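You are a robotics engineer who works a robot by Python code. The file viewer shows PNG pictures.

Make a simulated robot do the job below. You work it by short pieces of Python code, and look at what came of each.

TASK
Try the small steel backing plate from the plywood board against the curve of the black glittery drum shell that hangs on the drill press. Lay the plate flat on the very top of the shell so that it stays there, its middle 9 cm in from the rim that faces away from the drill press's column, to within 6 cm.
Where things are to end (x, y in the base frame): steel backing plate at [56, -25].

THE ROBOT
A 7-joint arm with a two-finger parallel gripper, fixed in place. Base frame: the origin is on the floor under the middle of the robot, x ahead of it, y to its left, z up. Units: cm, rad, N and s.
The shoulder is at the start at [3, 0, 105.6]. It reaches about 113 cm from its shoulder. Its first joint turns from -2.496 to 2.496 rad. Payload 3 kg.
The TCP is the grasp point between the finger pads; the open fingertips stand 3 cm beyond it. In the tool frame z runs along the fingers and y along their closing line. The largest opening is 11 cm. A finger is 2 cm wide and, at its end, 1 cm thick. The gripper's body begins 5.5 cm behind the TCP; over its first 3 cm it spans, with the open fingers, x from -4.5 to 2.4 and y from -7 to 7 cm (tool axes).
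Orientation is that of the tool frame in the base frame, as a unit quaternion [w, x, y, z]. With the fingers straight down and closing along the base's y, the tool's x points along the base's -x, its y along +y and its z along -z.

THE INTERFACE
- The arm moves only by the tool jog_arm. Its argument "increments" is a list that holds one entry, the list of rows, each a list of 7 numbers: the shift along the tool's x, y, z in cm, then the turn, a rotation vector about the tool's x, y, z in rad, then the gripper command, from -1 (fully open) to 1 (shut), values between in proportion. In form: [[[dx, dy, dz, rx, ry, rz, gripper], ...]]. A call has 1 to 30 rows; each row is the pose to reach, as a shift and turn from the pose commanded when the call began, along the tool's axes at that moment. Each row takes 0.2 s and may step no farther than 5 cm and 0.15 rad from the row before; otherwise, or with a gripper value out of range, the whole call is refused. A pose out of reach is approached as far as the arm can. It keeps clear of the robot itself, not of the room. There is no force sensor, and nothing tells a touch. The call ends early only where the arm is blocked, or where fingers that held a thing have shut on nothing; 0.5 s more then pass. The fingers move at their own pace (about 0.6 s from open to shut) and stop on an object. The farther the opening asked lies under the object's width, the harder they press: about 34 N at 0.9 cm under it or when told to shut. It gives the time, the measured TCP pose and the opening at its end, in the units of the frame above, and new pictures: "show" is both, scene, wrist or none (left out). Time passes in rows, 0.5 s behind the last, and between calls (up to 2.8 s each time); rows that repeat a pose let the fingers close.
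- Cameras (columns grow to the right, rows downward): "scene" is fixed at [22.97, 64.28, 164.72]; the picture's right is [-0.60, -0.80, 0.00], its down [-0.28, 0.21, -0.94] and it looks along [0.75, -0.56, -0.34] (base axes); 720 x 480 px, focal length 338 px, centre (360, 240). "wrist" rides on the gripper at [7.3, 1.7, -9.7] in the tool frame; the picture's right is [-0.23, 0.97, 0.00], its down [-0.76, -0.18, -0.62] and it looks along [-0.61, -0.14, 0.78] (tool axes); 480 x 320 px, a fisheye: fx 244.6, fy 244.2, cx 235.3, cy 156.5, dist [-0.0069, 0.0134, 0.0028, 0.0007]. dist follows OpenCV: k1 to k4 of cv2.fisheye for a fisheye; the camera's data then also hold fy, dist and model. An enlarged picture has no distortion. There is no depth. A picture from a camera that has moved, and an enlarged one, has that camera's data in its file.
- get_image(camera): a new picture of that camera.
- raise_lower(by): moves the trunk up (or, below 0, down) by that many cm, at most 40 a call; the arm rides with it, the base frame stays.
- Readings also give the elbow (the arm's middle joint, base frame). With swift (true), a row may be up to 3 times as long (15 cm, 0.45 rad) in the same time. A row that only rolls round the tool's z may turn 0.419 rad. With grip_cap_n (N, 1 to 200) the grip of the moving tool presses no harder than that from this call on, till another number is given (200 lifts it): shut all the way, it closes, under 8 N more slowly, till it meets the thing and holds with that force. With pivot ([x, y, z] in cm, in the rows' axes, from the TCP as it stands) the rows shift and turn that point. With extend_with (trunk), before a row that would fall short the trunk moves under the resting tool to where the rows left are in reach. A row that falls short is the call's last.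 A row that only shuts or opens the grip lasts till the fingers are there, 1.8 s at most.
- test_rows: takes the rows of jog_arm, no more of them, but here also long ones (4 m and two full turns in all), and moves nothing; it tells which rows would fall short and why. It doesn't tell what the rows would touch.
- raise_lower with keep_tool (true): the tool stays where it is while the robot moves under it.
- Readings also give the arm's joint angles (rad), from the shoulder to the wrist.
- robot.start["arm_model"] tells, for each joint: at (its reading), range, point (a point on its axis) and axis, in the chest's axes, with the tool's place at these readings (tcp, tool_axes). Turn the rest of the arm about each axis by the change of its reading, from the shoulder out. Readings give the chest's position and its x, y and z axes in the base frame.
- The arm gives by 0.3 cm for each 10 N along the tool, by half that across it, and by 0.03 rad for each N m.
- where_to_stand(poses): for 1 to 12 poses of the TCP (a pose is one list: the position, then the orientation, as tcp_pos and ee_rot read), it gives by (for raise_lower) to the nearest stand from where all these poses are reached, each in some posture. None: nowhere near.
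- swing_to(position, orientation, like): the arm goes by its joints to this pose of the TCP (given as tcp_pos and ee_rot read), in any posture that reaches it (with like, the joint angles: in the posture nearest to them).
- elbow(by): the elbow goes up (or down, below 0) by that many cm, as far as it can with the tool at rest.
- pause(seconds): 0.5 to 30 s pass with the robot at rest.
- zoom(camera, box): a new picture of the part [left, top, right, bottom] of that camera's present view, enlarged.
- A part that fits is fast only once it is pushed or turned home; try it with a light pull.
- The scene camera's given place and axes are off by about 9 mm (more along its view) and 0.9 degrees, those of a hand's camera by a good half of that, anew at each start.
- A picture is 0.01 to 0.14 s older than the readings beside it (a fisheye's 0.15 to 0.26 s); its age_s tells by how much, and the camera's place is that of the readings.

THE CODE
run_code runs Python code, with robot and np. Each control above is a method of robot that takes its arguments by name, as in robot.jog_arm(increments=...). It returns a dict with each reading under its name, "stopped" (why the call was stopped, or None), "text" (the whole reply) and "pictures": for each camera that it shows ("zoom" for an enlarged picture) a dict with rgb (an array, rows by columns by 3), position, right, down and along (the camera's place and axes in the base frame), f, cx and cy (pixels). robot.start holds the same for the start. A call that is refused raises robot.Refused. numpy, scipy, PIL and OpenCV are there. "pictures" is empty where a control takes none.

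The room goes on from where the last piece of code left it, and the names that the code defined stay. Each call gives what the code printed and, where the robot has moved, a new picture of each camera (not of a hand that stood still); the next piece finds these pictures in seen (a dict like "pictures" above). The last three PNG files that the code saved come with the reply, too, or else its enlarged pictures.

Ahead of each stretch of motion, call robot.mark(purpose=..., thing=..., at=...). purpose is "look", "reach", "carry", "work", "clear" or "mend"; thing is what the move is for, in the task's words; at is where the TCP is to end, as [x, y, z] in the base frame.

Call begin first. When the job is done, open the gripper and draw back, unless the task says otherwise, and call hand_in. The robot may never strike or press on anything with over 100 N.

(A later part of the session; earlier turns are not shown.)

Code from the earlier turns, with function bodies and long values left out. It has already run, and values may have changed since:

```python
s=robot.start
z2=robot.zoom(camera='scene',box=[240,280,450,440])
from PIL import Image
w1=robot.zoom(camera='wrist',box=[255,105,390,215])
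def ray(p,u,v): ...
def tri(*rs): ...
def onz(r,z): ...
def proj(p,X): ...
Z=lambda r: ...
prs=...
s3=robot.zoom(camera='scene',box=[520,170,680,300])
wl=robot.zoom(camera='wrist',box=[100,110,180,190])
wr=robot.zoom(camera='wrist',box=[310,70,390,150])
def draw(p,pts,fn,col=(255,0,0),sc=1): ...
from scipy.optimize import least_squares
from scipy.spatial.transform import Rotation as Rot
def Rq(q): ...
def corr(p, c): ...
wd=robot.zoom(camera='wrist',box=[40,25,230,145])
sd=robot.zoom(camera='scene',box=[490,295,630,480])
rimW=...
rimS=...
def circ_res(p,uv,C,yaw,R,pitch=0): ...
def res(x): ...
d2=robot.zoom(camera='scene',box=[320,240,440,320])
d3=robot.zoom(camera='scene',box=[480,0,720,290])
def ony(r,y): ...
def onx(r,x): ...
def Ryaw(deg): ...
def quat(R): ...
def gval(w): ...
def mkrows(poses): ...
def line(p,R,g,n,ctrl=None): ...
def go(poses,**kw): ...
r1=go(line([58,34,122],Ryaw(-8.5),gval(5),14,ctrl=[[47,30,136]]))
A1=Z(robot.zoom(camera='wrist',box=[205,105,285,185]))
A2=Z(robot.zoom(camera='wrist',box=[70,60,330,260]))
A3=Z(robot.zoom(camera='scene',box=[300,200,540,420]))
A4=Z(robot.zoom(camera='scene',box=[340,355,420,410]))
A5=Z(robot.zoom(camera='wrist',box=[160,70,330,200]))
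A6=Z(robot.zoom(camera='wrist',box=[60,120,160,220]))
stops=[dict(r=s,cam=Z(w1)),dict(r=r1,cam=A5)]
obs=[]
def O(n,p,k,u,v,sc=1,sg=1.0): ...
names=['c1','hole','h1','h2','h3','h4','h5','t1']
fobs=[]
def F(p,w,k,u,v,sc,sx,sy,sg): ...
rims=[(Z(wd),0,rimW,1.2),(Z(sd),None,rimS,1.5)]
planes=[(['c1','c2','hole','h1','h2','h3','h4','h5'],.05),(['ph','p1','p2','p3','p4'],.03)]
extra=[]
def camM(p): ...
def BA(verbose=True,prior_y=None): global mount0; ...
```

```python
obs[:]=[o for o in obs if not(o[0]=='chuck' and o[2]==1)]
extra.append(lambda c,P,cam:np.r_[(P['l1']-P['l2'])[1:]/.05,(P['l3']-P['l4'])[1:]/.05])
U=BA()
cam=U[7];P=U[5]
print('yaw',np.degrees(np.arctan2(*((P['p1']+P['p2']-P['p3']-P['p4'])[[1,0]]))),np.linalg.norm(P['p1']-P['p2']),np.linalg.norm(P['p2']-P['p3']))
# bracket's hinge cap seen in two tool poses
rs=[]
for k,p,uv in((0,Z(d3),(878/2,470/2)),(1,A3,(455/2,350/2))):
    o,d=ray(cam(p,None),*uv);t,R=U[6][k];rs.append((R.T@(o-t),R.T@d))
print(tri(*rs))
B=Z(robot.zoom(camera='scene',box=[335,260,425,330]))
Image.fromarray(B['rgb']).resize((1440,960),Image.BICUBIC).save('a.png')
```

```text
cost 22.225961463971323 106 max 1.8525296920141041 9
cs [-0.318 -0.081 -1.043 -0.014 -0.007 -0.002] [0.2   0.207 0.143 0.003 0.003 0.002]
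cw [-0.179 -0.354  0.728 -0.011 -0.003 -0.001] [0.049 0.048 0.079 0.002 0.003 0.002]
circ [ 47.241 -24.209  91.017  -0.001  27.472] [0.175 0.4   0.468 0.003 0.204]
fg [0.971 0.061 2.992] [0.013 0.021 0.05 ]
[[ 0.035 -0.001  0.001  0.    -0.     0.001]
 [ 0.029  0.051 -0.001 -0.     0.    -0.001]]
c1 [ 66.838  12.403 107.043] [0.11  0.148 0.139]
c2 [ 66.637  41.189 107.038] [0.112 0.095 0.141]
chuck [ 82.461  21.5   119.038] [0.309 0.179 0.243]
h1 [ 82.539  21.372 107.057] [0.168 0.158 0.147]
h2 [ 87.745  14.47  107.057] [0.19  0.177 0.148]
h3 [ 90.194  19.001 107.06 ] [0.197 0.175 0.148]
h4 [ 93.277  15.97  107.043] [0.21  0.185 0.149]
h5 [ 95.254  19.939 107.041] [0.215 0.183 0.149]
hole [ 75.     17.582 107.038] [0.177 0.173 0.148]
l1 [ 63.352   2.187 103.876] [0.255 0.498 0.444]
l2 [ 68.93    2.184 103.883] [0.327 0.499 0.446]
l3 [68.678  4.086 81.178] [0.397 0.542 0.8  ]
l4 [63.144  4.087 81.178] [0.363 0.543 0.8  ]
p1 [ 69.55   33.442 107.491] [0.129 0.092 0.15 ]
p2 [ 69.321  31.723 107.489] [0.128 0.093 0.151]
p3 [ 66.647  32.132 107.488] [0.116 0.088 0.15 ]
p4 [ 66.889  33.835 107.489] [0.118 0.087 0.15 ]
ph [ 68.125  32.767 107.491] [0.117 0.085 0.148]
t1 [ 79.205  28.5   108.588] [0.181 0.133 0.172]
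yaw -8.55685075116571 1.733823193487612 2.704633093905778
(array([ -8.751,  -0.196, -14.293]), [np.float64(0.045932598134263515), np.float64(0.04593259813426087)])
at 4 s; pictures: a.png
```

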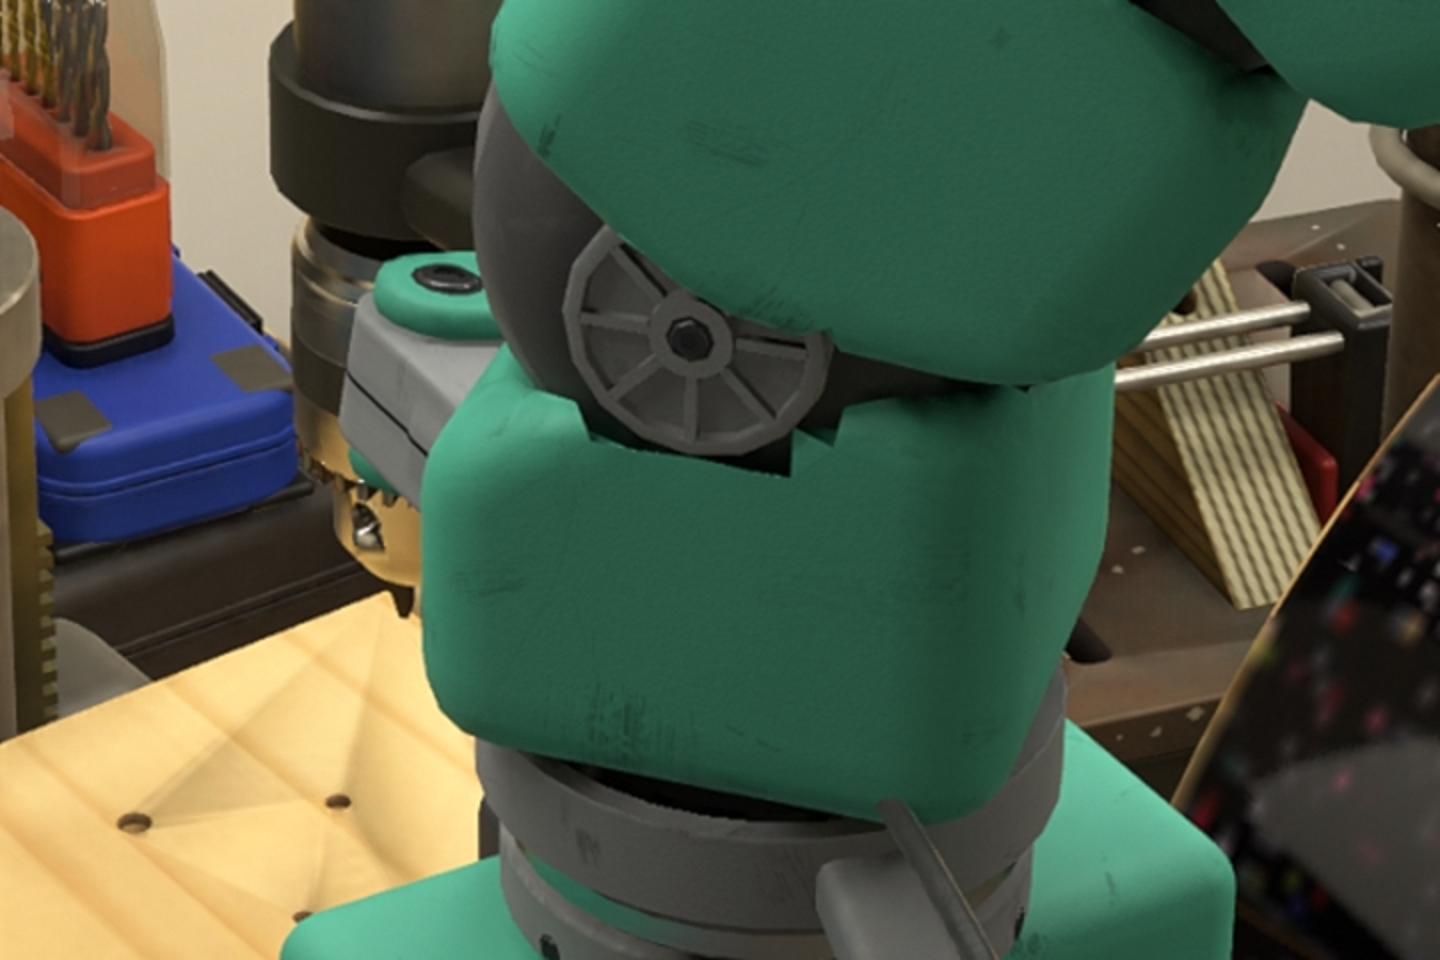

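```python
np.set_printoptions(precision=1,suppress=True)
def toolray(p,k,u,v):
    o,d=ray(cam(p,None),u,v);t,R=U[6][k];return R.T@(o-t),R.T@d
for uv in [(860,540),(900,570),(940,585),(985,580),(905,452),(950,442),(990,442)]:
    r=toolray(Z(d3),0,uv[0]/2,uv[1]/2)
    out=[]
    for y in (-2,-4,-6,-8,-10,-12):
        X=ony(r,y);t,R=U[6][1];out.append((X.round(1).tolist(),(proj(cam(B,None),t+R@X)*2).round().tolist()))
    print(uv,out)
for n,uv,y in [('stop bl',(608,530),23.3),('stop br',(742,478),19.7),('stop tl',(600,460),23.3),('stop mid',(675,505),21.5),('head bottom',(430,120),26)]:
    print(n,ony(ray(cam(Z(d2),None),uv[0]/2,uv[1]/2),y))
```

```text
(860, 540) [([-9.8, -2.0, -10.8], [513.0, 435.0]), ([-10.8, -4.0, -10.5], [604.0, 390.0]), ([-11.7, -6.0, -10.3], [690.0, 347.0]), ([-12.7, -8.0, -10.0], [771.0, 306.0]), ([-13.6, -10.0, -9.7], [849.0, 267.0]), ([-14.6, -12.0, -9.4], [923.0, 230.0])]
(900, 570) [([-7.7, -2.0, -9.6], [589.0, 581.0]), ([-8.6, -4.0, -9.3], [682.0, 536.0]), ([-9.4, -6.0, -9.0], [771.0, 493.0]), ([-10.3, -8.0, -8.7], [855.0, 452.0]), ([-11.2, -10.0, -8.4], [935.0, 414.0]), ([-12.0, -12.0, -8.0], [1011.0, 377.0])]
(940, 585) [([-5.8, -2.0, -9.2], [661.0, 677.0]), ([-6.6, -4.0, -8.9], [756.0, 631.0]), ([-7.4, -6.0, -8.5], [847.0, 588.0]), ([-8.2, -8.0, -8.2], [934.0, 547.0]), ([-9.0, -10.0, -7.9], [1016.0, 508.0]), ([-9.8, -12.0, -7.5], [1094.0, 471.0])]
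(985, 580) [([-3.9, -2.0, -9.7], [733.0, 712.0]), ([-4.7, -4.0, -9.4], [833.0, 666.0]), ([-5.4, -6.0, -9.1], [927.0, 622.0]), ([-6.1, -8.0, -8.7], [1016.0, 580.0]), ([-6.9, -10.0, -8.4], [1102.0, 540.0]), ([-7.6, -12.0, -8.1], [1183.0, 502.0])]
(905, 452) [([-8.5, -2.0, -15.1], [560.0, 198.0]), ([-9.4, -4.0, -14.9], [655.0, 149.0]), ([-10.3, -6.0, -14.8], [745.0, 103.0]), ([-11.2, -8.0, -14.7], [830.0, 59.0]), ([-12.1, -10.0, -14.6], [912.0, 17.0]), ([-13.0, -12.0, -14.4], [989.0, -23.0])]
(950, 442) [([-6.7, -2.0, -15.6], [631.0, 218.0]), ([-7.5, -4.0, -15.5], [729.0, 168.0]), ([-8.3, -6.0, -15.4], [823.0, 120.0]), ([-9.2, -8.0, -15.3], [911.0, 75.0]), ([-10.0, -10.0, -15.2], [995.0, 32.0]), ([-10.8, -12.0, -15.1], [1076.0, -9.0])]
(990, 442) [([-5.0, -2.0, -15.7], [697.0, 265.0]), ([-5.8, -4.0, -15.6], [798.0, 214.0]), ([-6.6, -6.0, -15.5], [894.0, 165.0]), ([-7.3, -8.0, -15.4], [985.0, 119.0]), ([-8.1, -10.0, -15.3], [1072.0, 75.0]), ([-8.9, -12.0, -15.2], [1155.0, 34.0])]
stop bl [ 75.2  23.3 128.8]
stop br [ 75.6  19.7 128.6]
stop tl [ 75.5  23.3 130.2]
stop mid [ 75.5  21.5 128.7]
head bottom [ 77.1  26.  137.2]
at 4 s; pictures: none, as the robot has not moved
```

```python
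RG=Ryaw(-98.5)
ps=line([68.1,32.77,113],RG,gval(5),17,ctrl=[[64,33.5,118]])
t=robot.test_rows(increments=[mkrows(ps+[([68.1,32.77,110],RG,0),([62,32,117],RG,0),([54,15,127],RG,0),([56,-25,126],RG,0),([56,-25,121],RG,0)])])['text']
print(t)
if t.startswith('every row is in reach'):
    robot.mark(purpose='reach',thing='steel backing plate',at=[68.1,32.77,110.1])
    r2=go(ps)
    B1=Z(robot.zoom(camera='wrist',box=[165,55,315,175]))
    B2=Z(robot.zoom(camera='scene',box=[320,360,400,420]))
    B3=Z(robot.zoom(camera='scene',box=[260,220,500,440]))
    Image.fromarray(B1['rgb']).resize((1440,1440),Image.BICUBIC).save('a.png')
    Image.fromarray(B2['rgb']).resize((1440,960),Image.BICUBIC).save('b.png')
    Image.fromarray(B3['rgb']).resize((1440,960),Image.BICUBIC).save('c.png')
```

```text
every row is in reach
time_s: 7.7
tcp_pos: [67.97, 32.93, 113.04]
ee_rot: [-0.001, 0.758, 0.652, -0.002]
opening: 5.01
joint angles: [-0.342, 0.403, -0.08, 0.04, 0.058, 0.588, 2.225]
elbow: [46.92, 21.13, 138.71]
joints allow a turn about the tool's z of: [0.873, -5.236]
trunk travel left (down, up): [-43.4, 5.6]
chest position: [0.22, 0.07, 113.87]
chest axes: [[1.0, 0.0, -0.0008], [0.0, 1.0, -0.0002], [0.0008, 0.0002, 1.0]]
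at 8 s; pictures: scene, wrist, a.png, b.png, c.png
```

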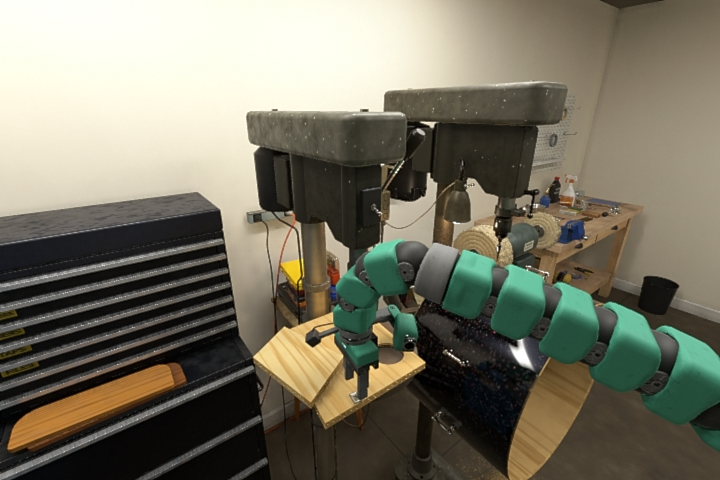

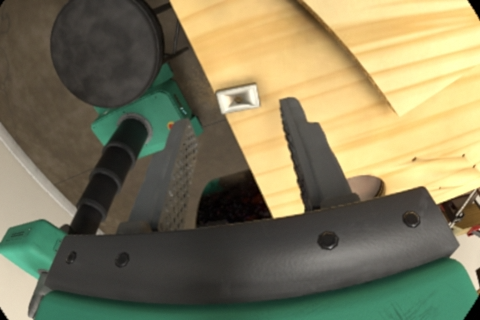

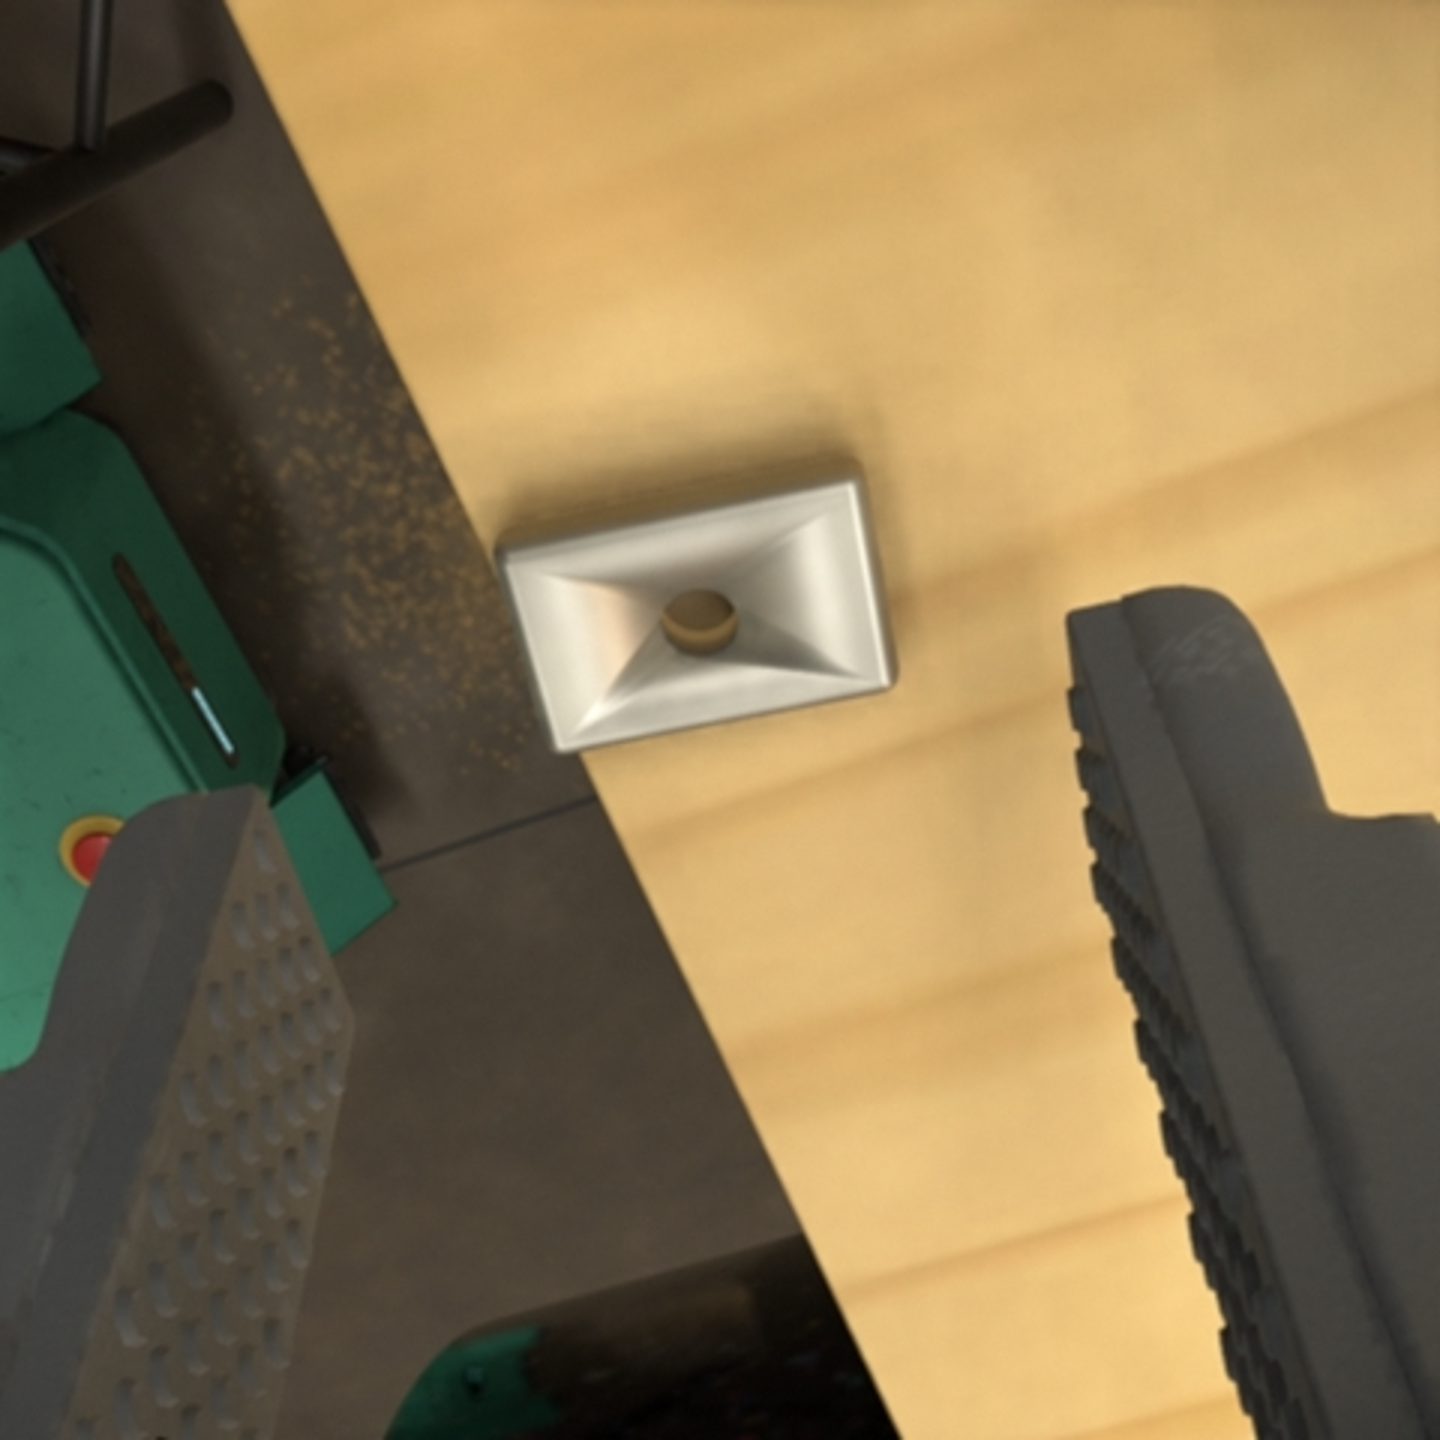

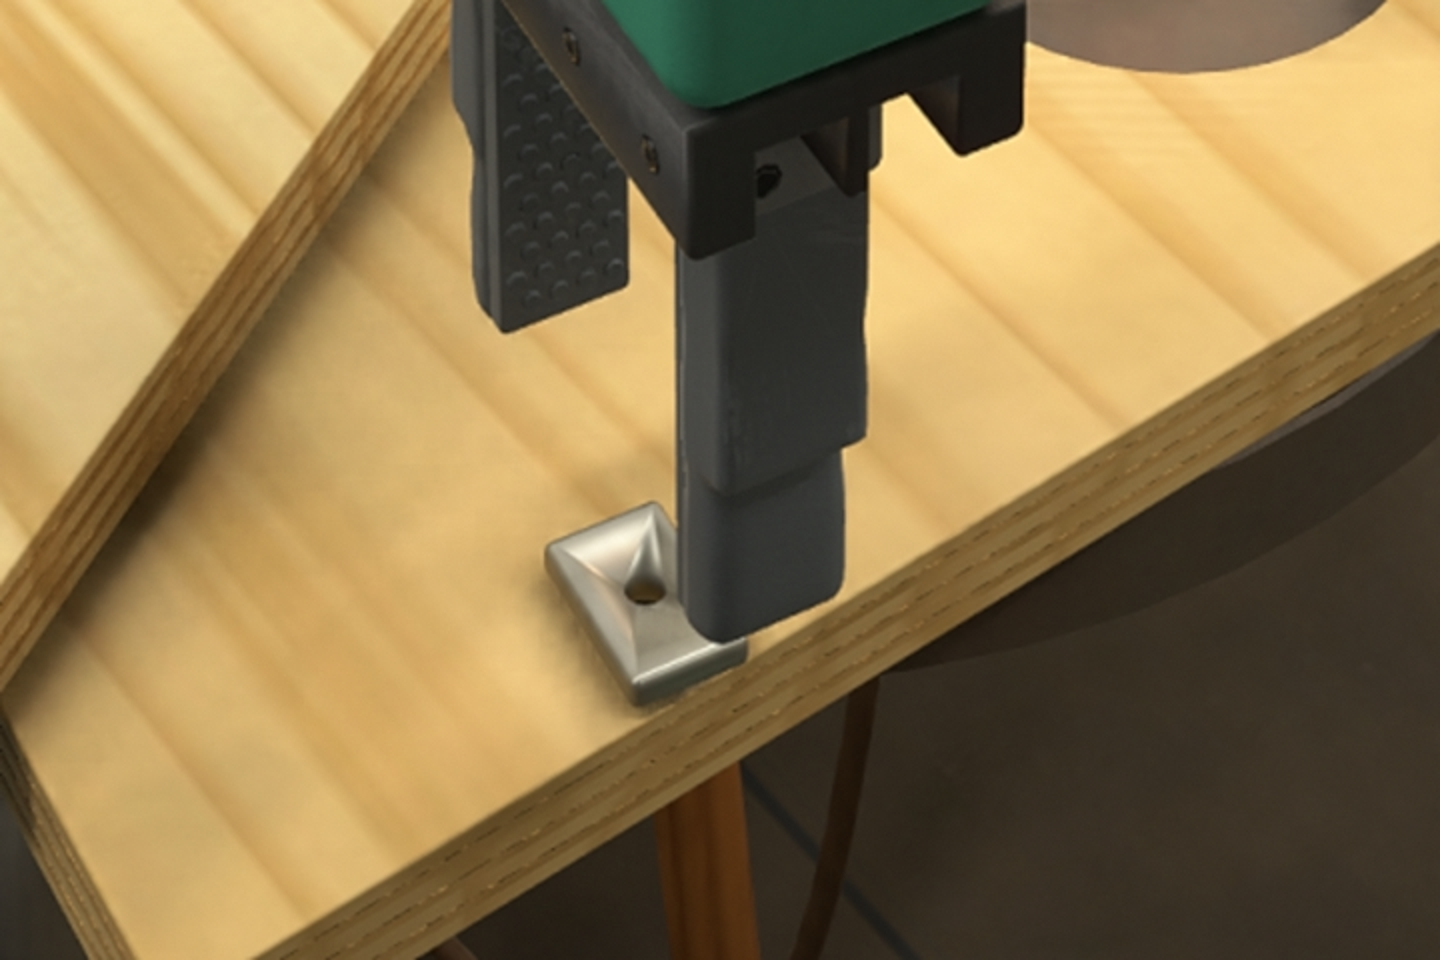

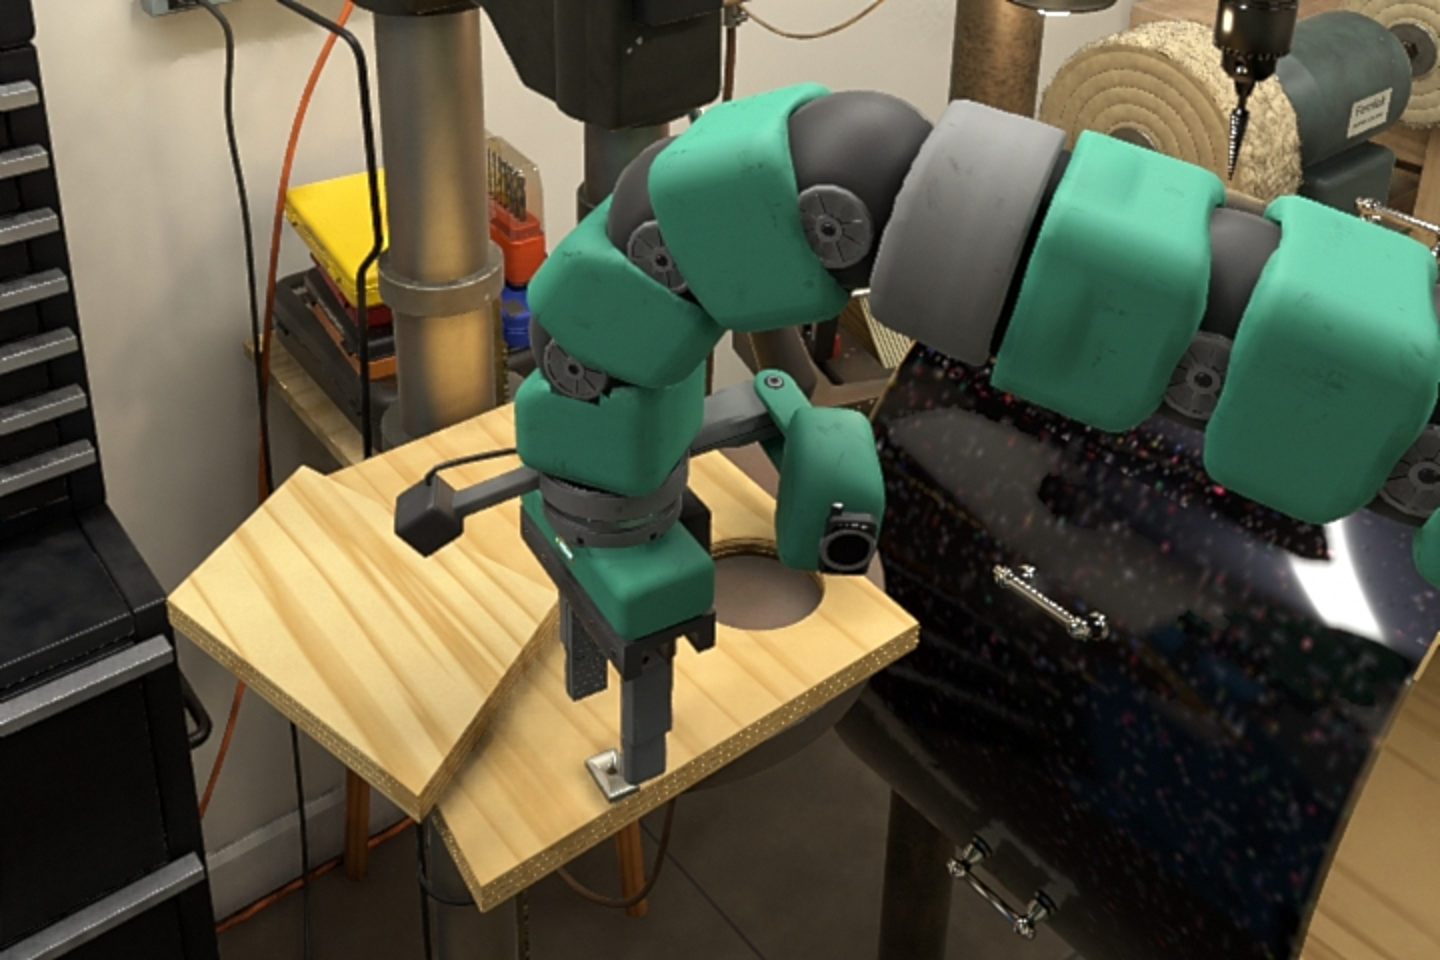

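```python
stops.append(dict(r=r2,cam=B1))
O('ph',B1,2,700,622,3,1)
O('p1',B1,2,862,478,3,2.5);O('p2',B1,2,900,688,3,2.5);O('p3',B1,2,553,756,3,2.5);O('p4',B1,2,494,556,3,2.5)
F(B1,1,2,259,783,3,1,-1,1.5);F(B1,1,2,357,1018,3,-1,-1,2);F(B1,1,2,1065,611,3,1,1,1.5)
F(B2,0,2,501,336,2,1,1,2);F(B2,0,2,630,286,2,-1,1,2)
B4=Z(robot.zoom(camera='wrist',box=[370,85,480,195]))
Image.fromarray(B4['rgb']).resize((960,960),Image.BICUBIC).save('a.png')
U=BA();cam=U[7];P=U[5]
for n in ('t1','h1','h2','h3','h4','h5'): print(n,proj(cam(B4,2),P[n])*2)
t,R=U[6][2];print('plate in tool',R.T@(P['ph']-t))
```

```text
cost 27.93743229133899 132 max 1.8015238393116806 195
cs [-0.15  -0.256 -1.189 -0.017 -0.01  -0.001] [0.181 0.183 0.119 0.002 0.002 0.002]
cw [-0.227 -0.35   0.741 -0.01  -0.    -0.001] [0.041 0.046 0.076 0.002 0.003 0.002]
circ [ 47.286 -24.129  90.747   0.001  27.553] [0.162 0.391 0.452 0.003 0.202]
fg [0.97  0.061 2.993] [0.012 0.018 0.05 ]
[[ 0.022 -0.002 -0.024 -0.    -0.     0.   ]
 [-0.     0.126 -0.048 -0.     0.001 -0.001]
 [ 0.024 -0.061  0.089 -0.    -0.001  0.001]]
c1 [ 66.837  12.554 106.934] [0.096 0.126 0.124]
c2 [ 66.631  41.341 106.931] [0.089 0.065 0.122]
chuck [ 82.458  21.66  118.972] [0.302 0.161 0.239]
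h1 [ 82.547  21.565 106.951] [0.145 0.129 0.131]
h2 [ 87.757  14.671 106.946] [0.166 0.148 0.131]
h3 [ 90.21   19.211 106.951] [0.171 0.144 0.131]
h4 [ 93.295  16.185 106.932] [0.183 0.154 0.131]
h5 [ 95.275  20.162 106.931] [0.185 0.15  0.132]
hole [ 75.     17.753 106.93 ] [0.162 0.151 0.132]
l1 [ 63.433   2.205 103.615] [0.246 0.498 0.435]
l2 [ 69.037   2.203 103.62 ] [0.318 0.498 0.436]
l3 [68.749  4.204 80.856] [0.377 0.534 0.775]
l4 [63.195  4.203 80.857] [0.347 0.535 0.774]
p1 [ 69.591  33.558 107.348] [0.059 0.06  0.088]
p2 [ 69.35   31.847 107.348] [0.059 0.061 0.088]
p3 [ 66.663  32.257 107.348] [0.056 0.058 0.088]
p4 [ 66.913  33.957 107.347] [0.056 0.058 0.087]
ph [ 68.139  32.901 107.355] [0.048 0.053 0.084]
t1 [ 79.168  28.683 108.528] [0.166 0.102 0.163]
t1 [188.016 385.712]
h1 [290.402 592.697]
h2 [500.562 744.734]
h3 [719.342 568.181]
h4 [842.562 631.939]
h5 [1097.043  445.7  ]
plate in tool [0.066 0.158 5.773]
at 8 s; pictures: a.png
```

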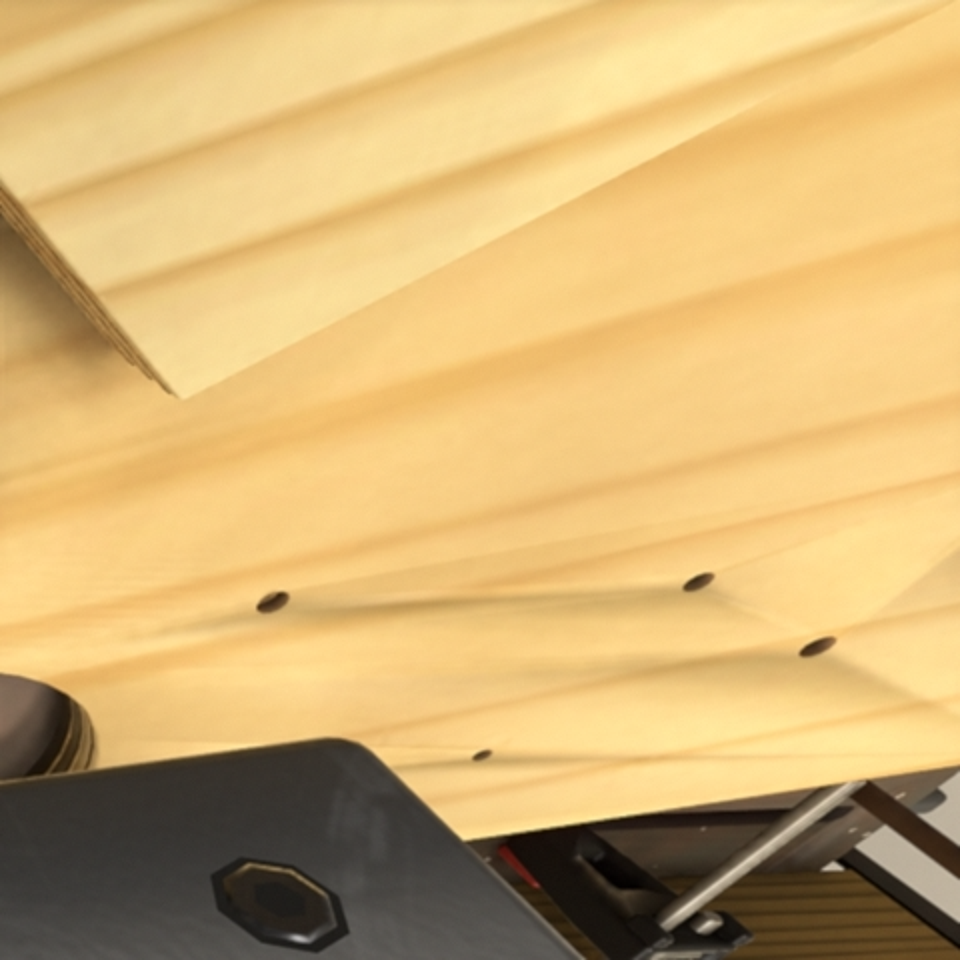

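```python
for n,uv in dict(t1=(181,400),h1=(273,602),h2=(482,755),h3=(698,582),h4=(818,646)).items(): O(n,B4,2,*uv,2,1)
U=BA();cam=U[7];P=U[5]
t,R=U[6][2];print('plate in tool',R.T@(P['ph']-t), 'base diff',P['ph']-t)
print('yaw',np.degrees(np.arctan2(*((P['p1']+P['p2']-P['p3']-P['p4'])[[1,0]]))))
# thickness from the near corner in the scene view
for h in (0,.3,.4,.5,.6): print(h,proj(cam(A4,None),P['p4']-[0,0,h])*2,proj(cam(A4,None),(P['p4']+P['p3'])/2-[0,0,h])*2,proj(cam(A1,1),(P['p4']+P['p3'])/2-[0,0,h])*2)
```

```text
cost 38.86794615445794 142 max 2.3116180952457723 32
cs [-0.182 -0.31  -1.126 -0.017 -0.009  0.   ] [0.169 0.148 0.117 0.002 0.002 0.002]
cw [-0.258 -0.329  0.674 -0.009  0.002 -0.002] [0.033 0.042 0.072 0.002 0.002 0.002]
circ [ 47.196 -23.948  90.812   0.001  27.533] [0.16  0.381 0.45  0.003 0.203]
fg [0.974 0.074 2.993] [0.012 0.017 0.05 ]
[[ 0.017  0.009 -0.032  0.    -0.    -0.001]
 [ 0.001  0.108 -0.033 -0.     0.    -0.002]
 [ 0.035 -0.072  0.08  -0.    -0.     0.005]]
c1 [ 66.709  12.679 107.1  ] [0.081 0.106 0.111]
c2 [ 66.534  41.35  107.097] [0.08  0.063 0.111]
chuck [ 82.284  21.732 119.081] [0.29  0.152 0.234]
h1 [ 82.267  21.666 107.133] [0.091 0.106 0.111]
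h2 [ 87.444  14.782 107.138] [0.113 0.124 0.113]
h3 [ 89.888  19.291 107.15 ] [0.122 0.12  0.115]
h4 [ 92.928  16.273 107.131] [0.134 0.128 0.115]
h5 [ 94.997  20.262 107.113] [0.154 0.13  0.117]
hole [ 74.806  17.861 107.111] [0.146 0.136 0.118]
l1 [ 63.426   2.161 103.592] [0.247 0.498 0.434]
l2 [ 69.037   2.159 103.597] [0.319 0.499 0.436]
l3 [68.782  4.12  80.711] [0.379 0.536 0.777]
l4 [63.217  4.12  80.712] [0.349 0.537 0.776]
p1 [ 69.603  33.556 107.348] [0.059 0.059 0.087]
p2 [ 69.364  31.839 107.346] [0.059 0.06  0.087]
p3 [ 66.671  32.247 107.348] [0.056 0.057 0.087]
p4 [ 66.92   33.952 107.348] [0.056 0.057 0.087]
ph [ 68.149  32.895 107.354] [0.048 0.052 0.084]
t1 [ 79.003  28.722 108.757] [0.083 0.085 0.112]
plate in tool [0.069 0.159 5.765] base diff [ 0.144  0.037 -5.766]
yaw -8.515673192925595
0 [276.024 838.615] [338.8   811.622] [593.544 354.774]
0.3 [276.255 857.318] [338.936 830.268] [591.702 338.099]
0.4 [276.332 863.54 ] [338.982 836.471] [591.095 332.6  ]
0.5 [276.409 869.755] [339.027 842.668] [590.49  327.132]
0.6 [276.486 875.964] [339.072 848.858] [589.89  321.693]
at 8 s; pictures: none, as the robot has not moved
```

```python
robot.mark(purpose='reach',thing='steel backing plate',at=[68.2,32.8,109.87])
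pg=np.array([68.2,32.8,109.87])
ps=line(pg,RG,gval(4.2),5)+[(pg,RG,1.0)]
r3=go(ps,grip_cap_n=15)
C1=Z(robot.zoom(camera='wrist',box=[185,75,295,175]))
C2=Z(robot.zoom(camera='scene',box=[320,360,400,420]))
Image.fromarray(C1['rgb']).resize((1440,1440),Image.BICUBIC).save('a.png')
Image.fromarray(C2['rgb']).resize((1440,960),Image.BICUBIC).save('b.png')
```

```text
time_s: 10.9
tcp_pos: [68.32, 32.73, 110.17]
ee_rot: [-0.001, 0.757, 0.653, -0.001]
opening: 0.0
joint angles: [-0.342, 0.405, -0.082, 0.065, 0.058, 0.555, 2.22]
elbow: [47.53, 21.34, 137.97]
joints allow a turn about the tool's z of: [0.873, -5.236]
trunk travel left (down, up): [-43.4, 5.6]
chest position: [0.22, 0.05, 113.87]
chest axes: [[1.0, 0.0, -0.0008], [0.0, 1.0, 0.0], [0.0008, 0.0, 1.0]]
at 11 s; pictures: scene, wrist, a.png, b.png
```

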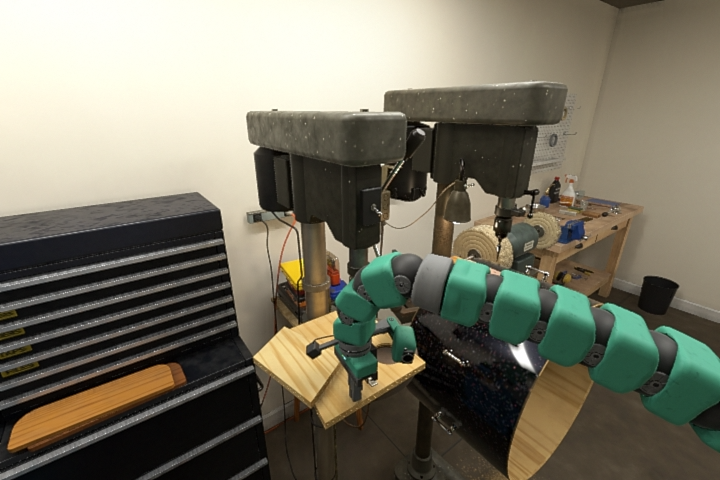

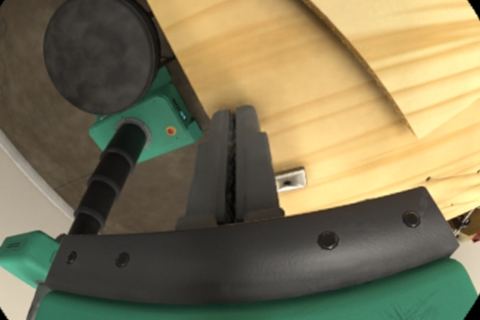

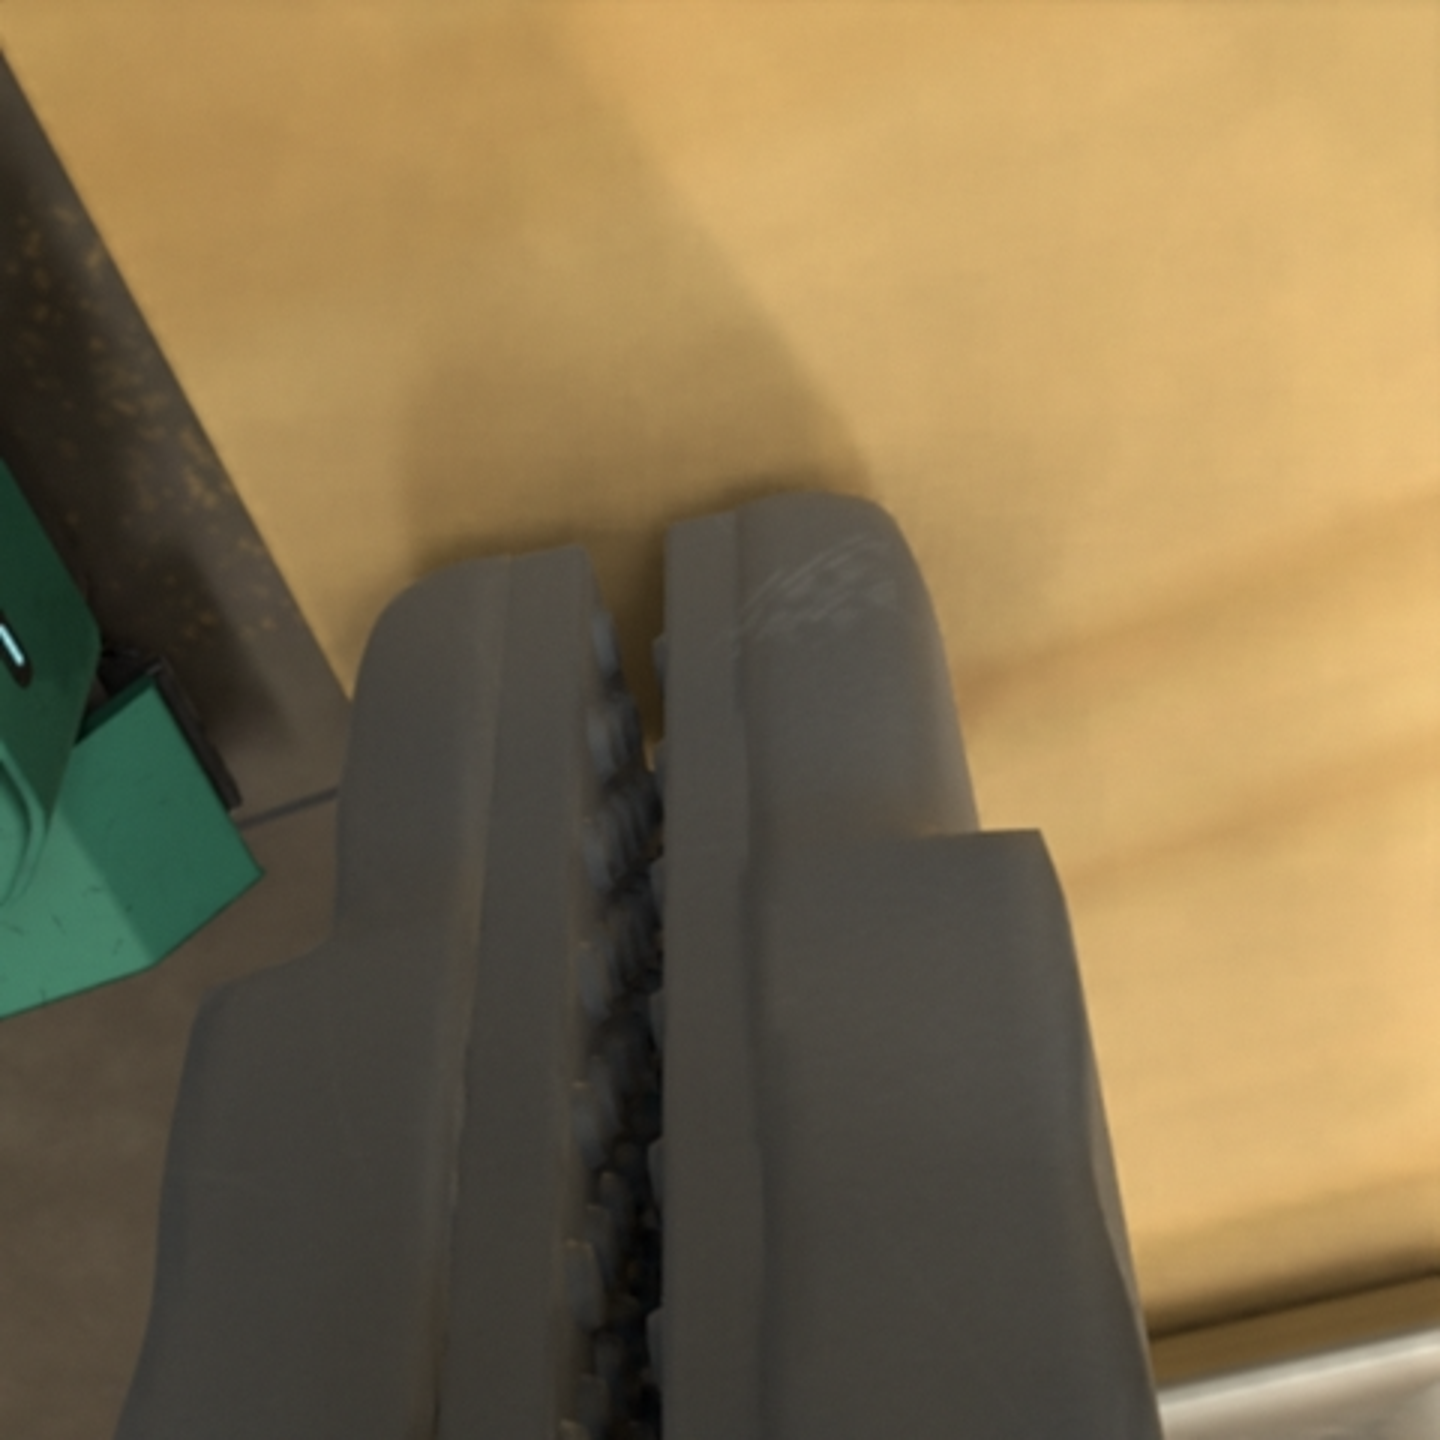

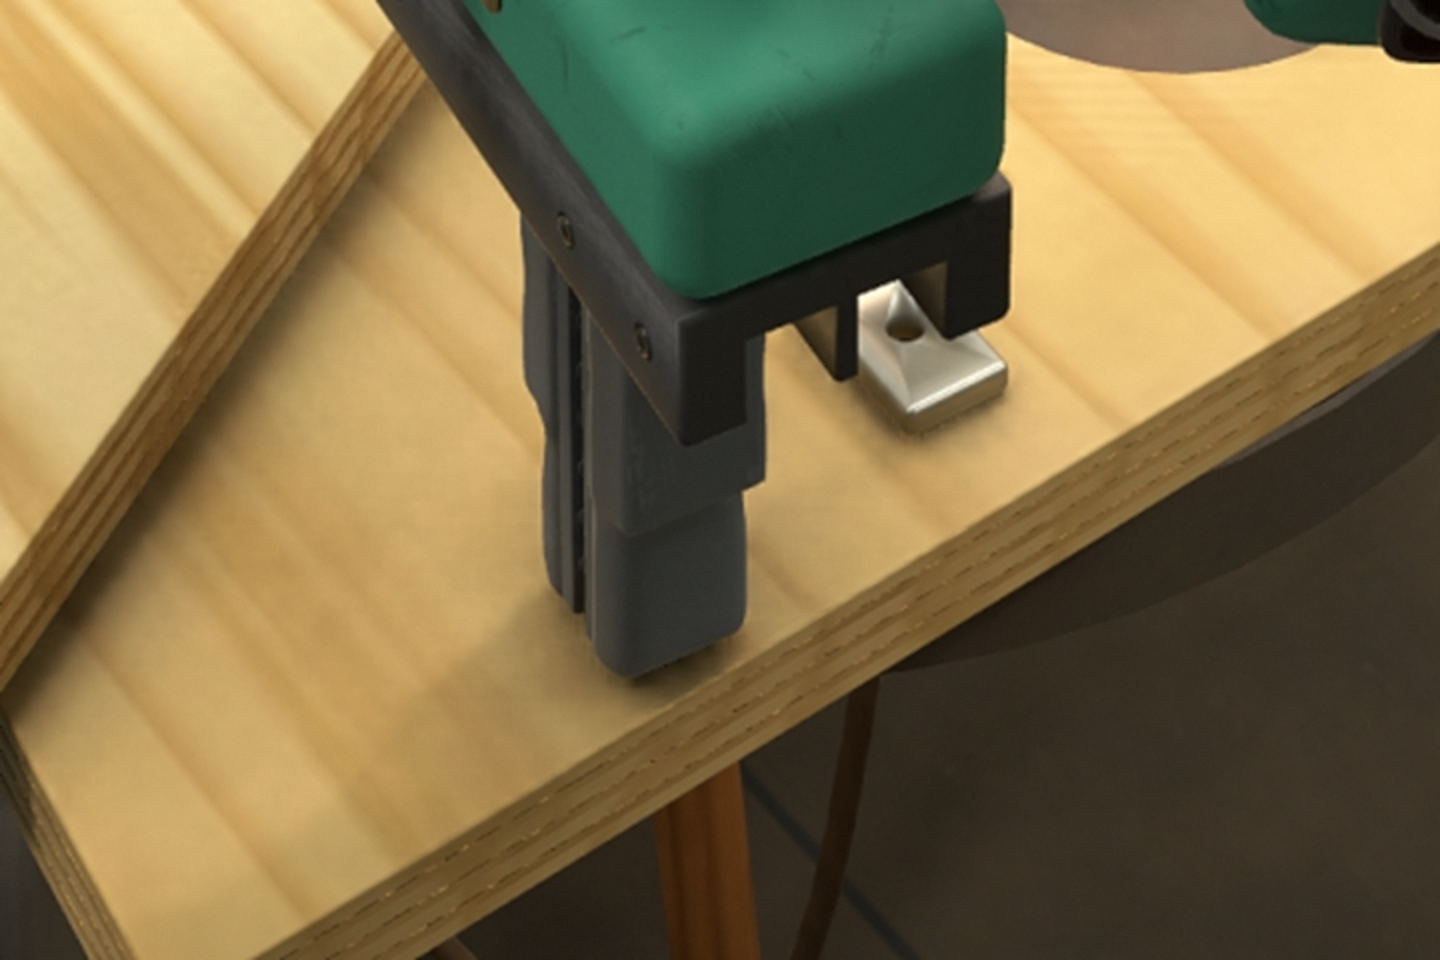

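```python
C3=Z(robot.zoom(camera='wrist',box=[250,140,330,220]))
C4=Z(robot.zoom(camera='wrist',box=[385,110,480,205]))
C5=Z(robot.zoom(camera='scene',box=[340,368,394,404]))
Image.fromarray(C3['rgb']).resize((960,960),Image.BICUBIC).save('a.png')
Image.fromarray(C4['rgb']).resize((960,960),Image.BICUBIC).save('b.png')
Image.fromarray(C5['rgb']).resize((1440,960),Image.BICUBIC).save('c.png')
for r,p in((s,Z(w1)),(r1,A5),(r2,B1),(r3,C3)):
    R=Rq(r['ee_rot']);print(R.T@(p['position']-r['tcp_pos']),p['position'])
print(r3['stopped'])
```

```text
[ 7.11  1.81 -9.73] [ 32.72  11.2  156.05]
[ 7.164  1.943 -9.671] [ 51.25  37.05 131.78]
[ 7.165  1.776 -9.81 ] [ 70.84  39.76 122.83]
[ 7.341  1.633 -9.726] [ 71.04  39.75 119.89]
None
at 11 s; pictures: a.png, b.png, c.png
```

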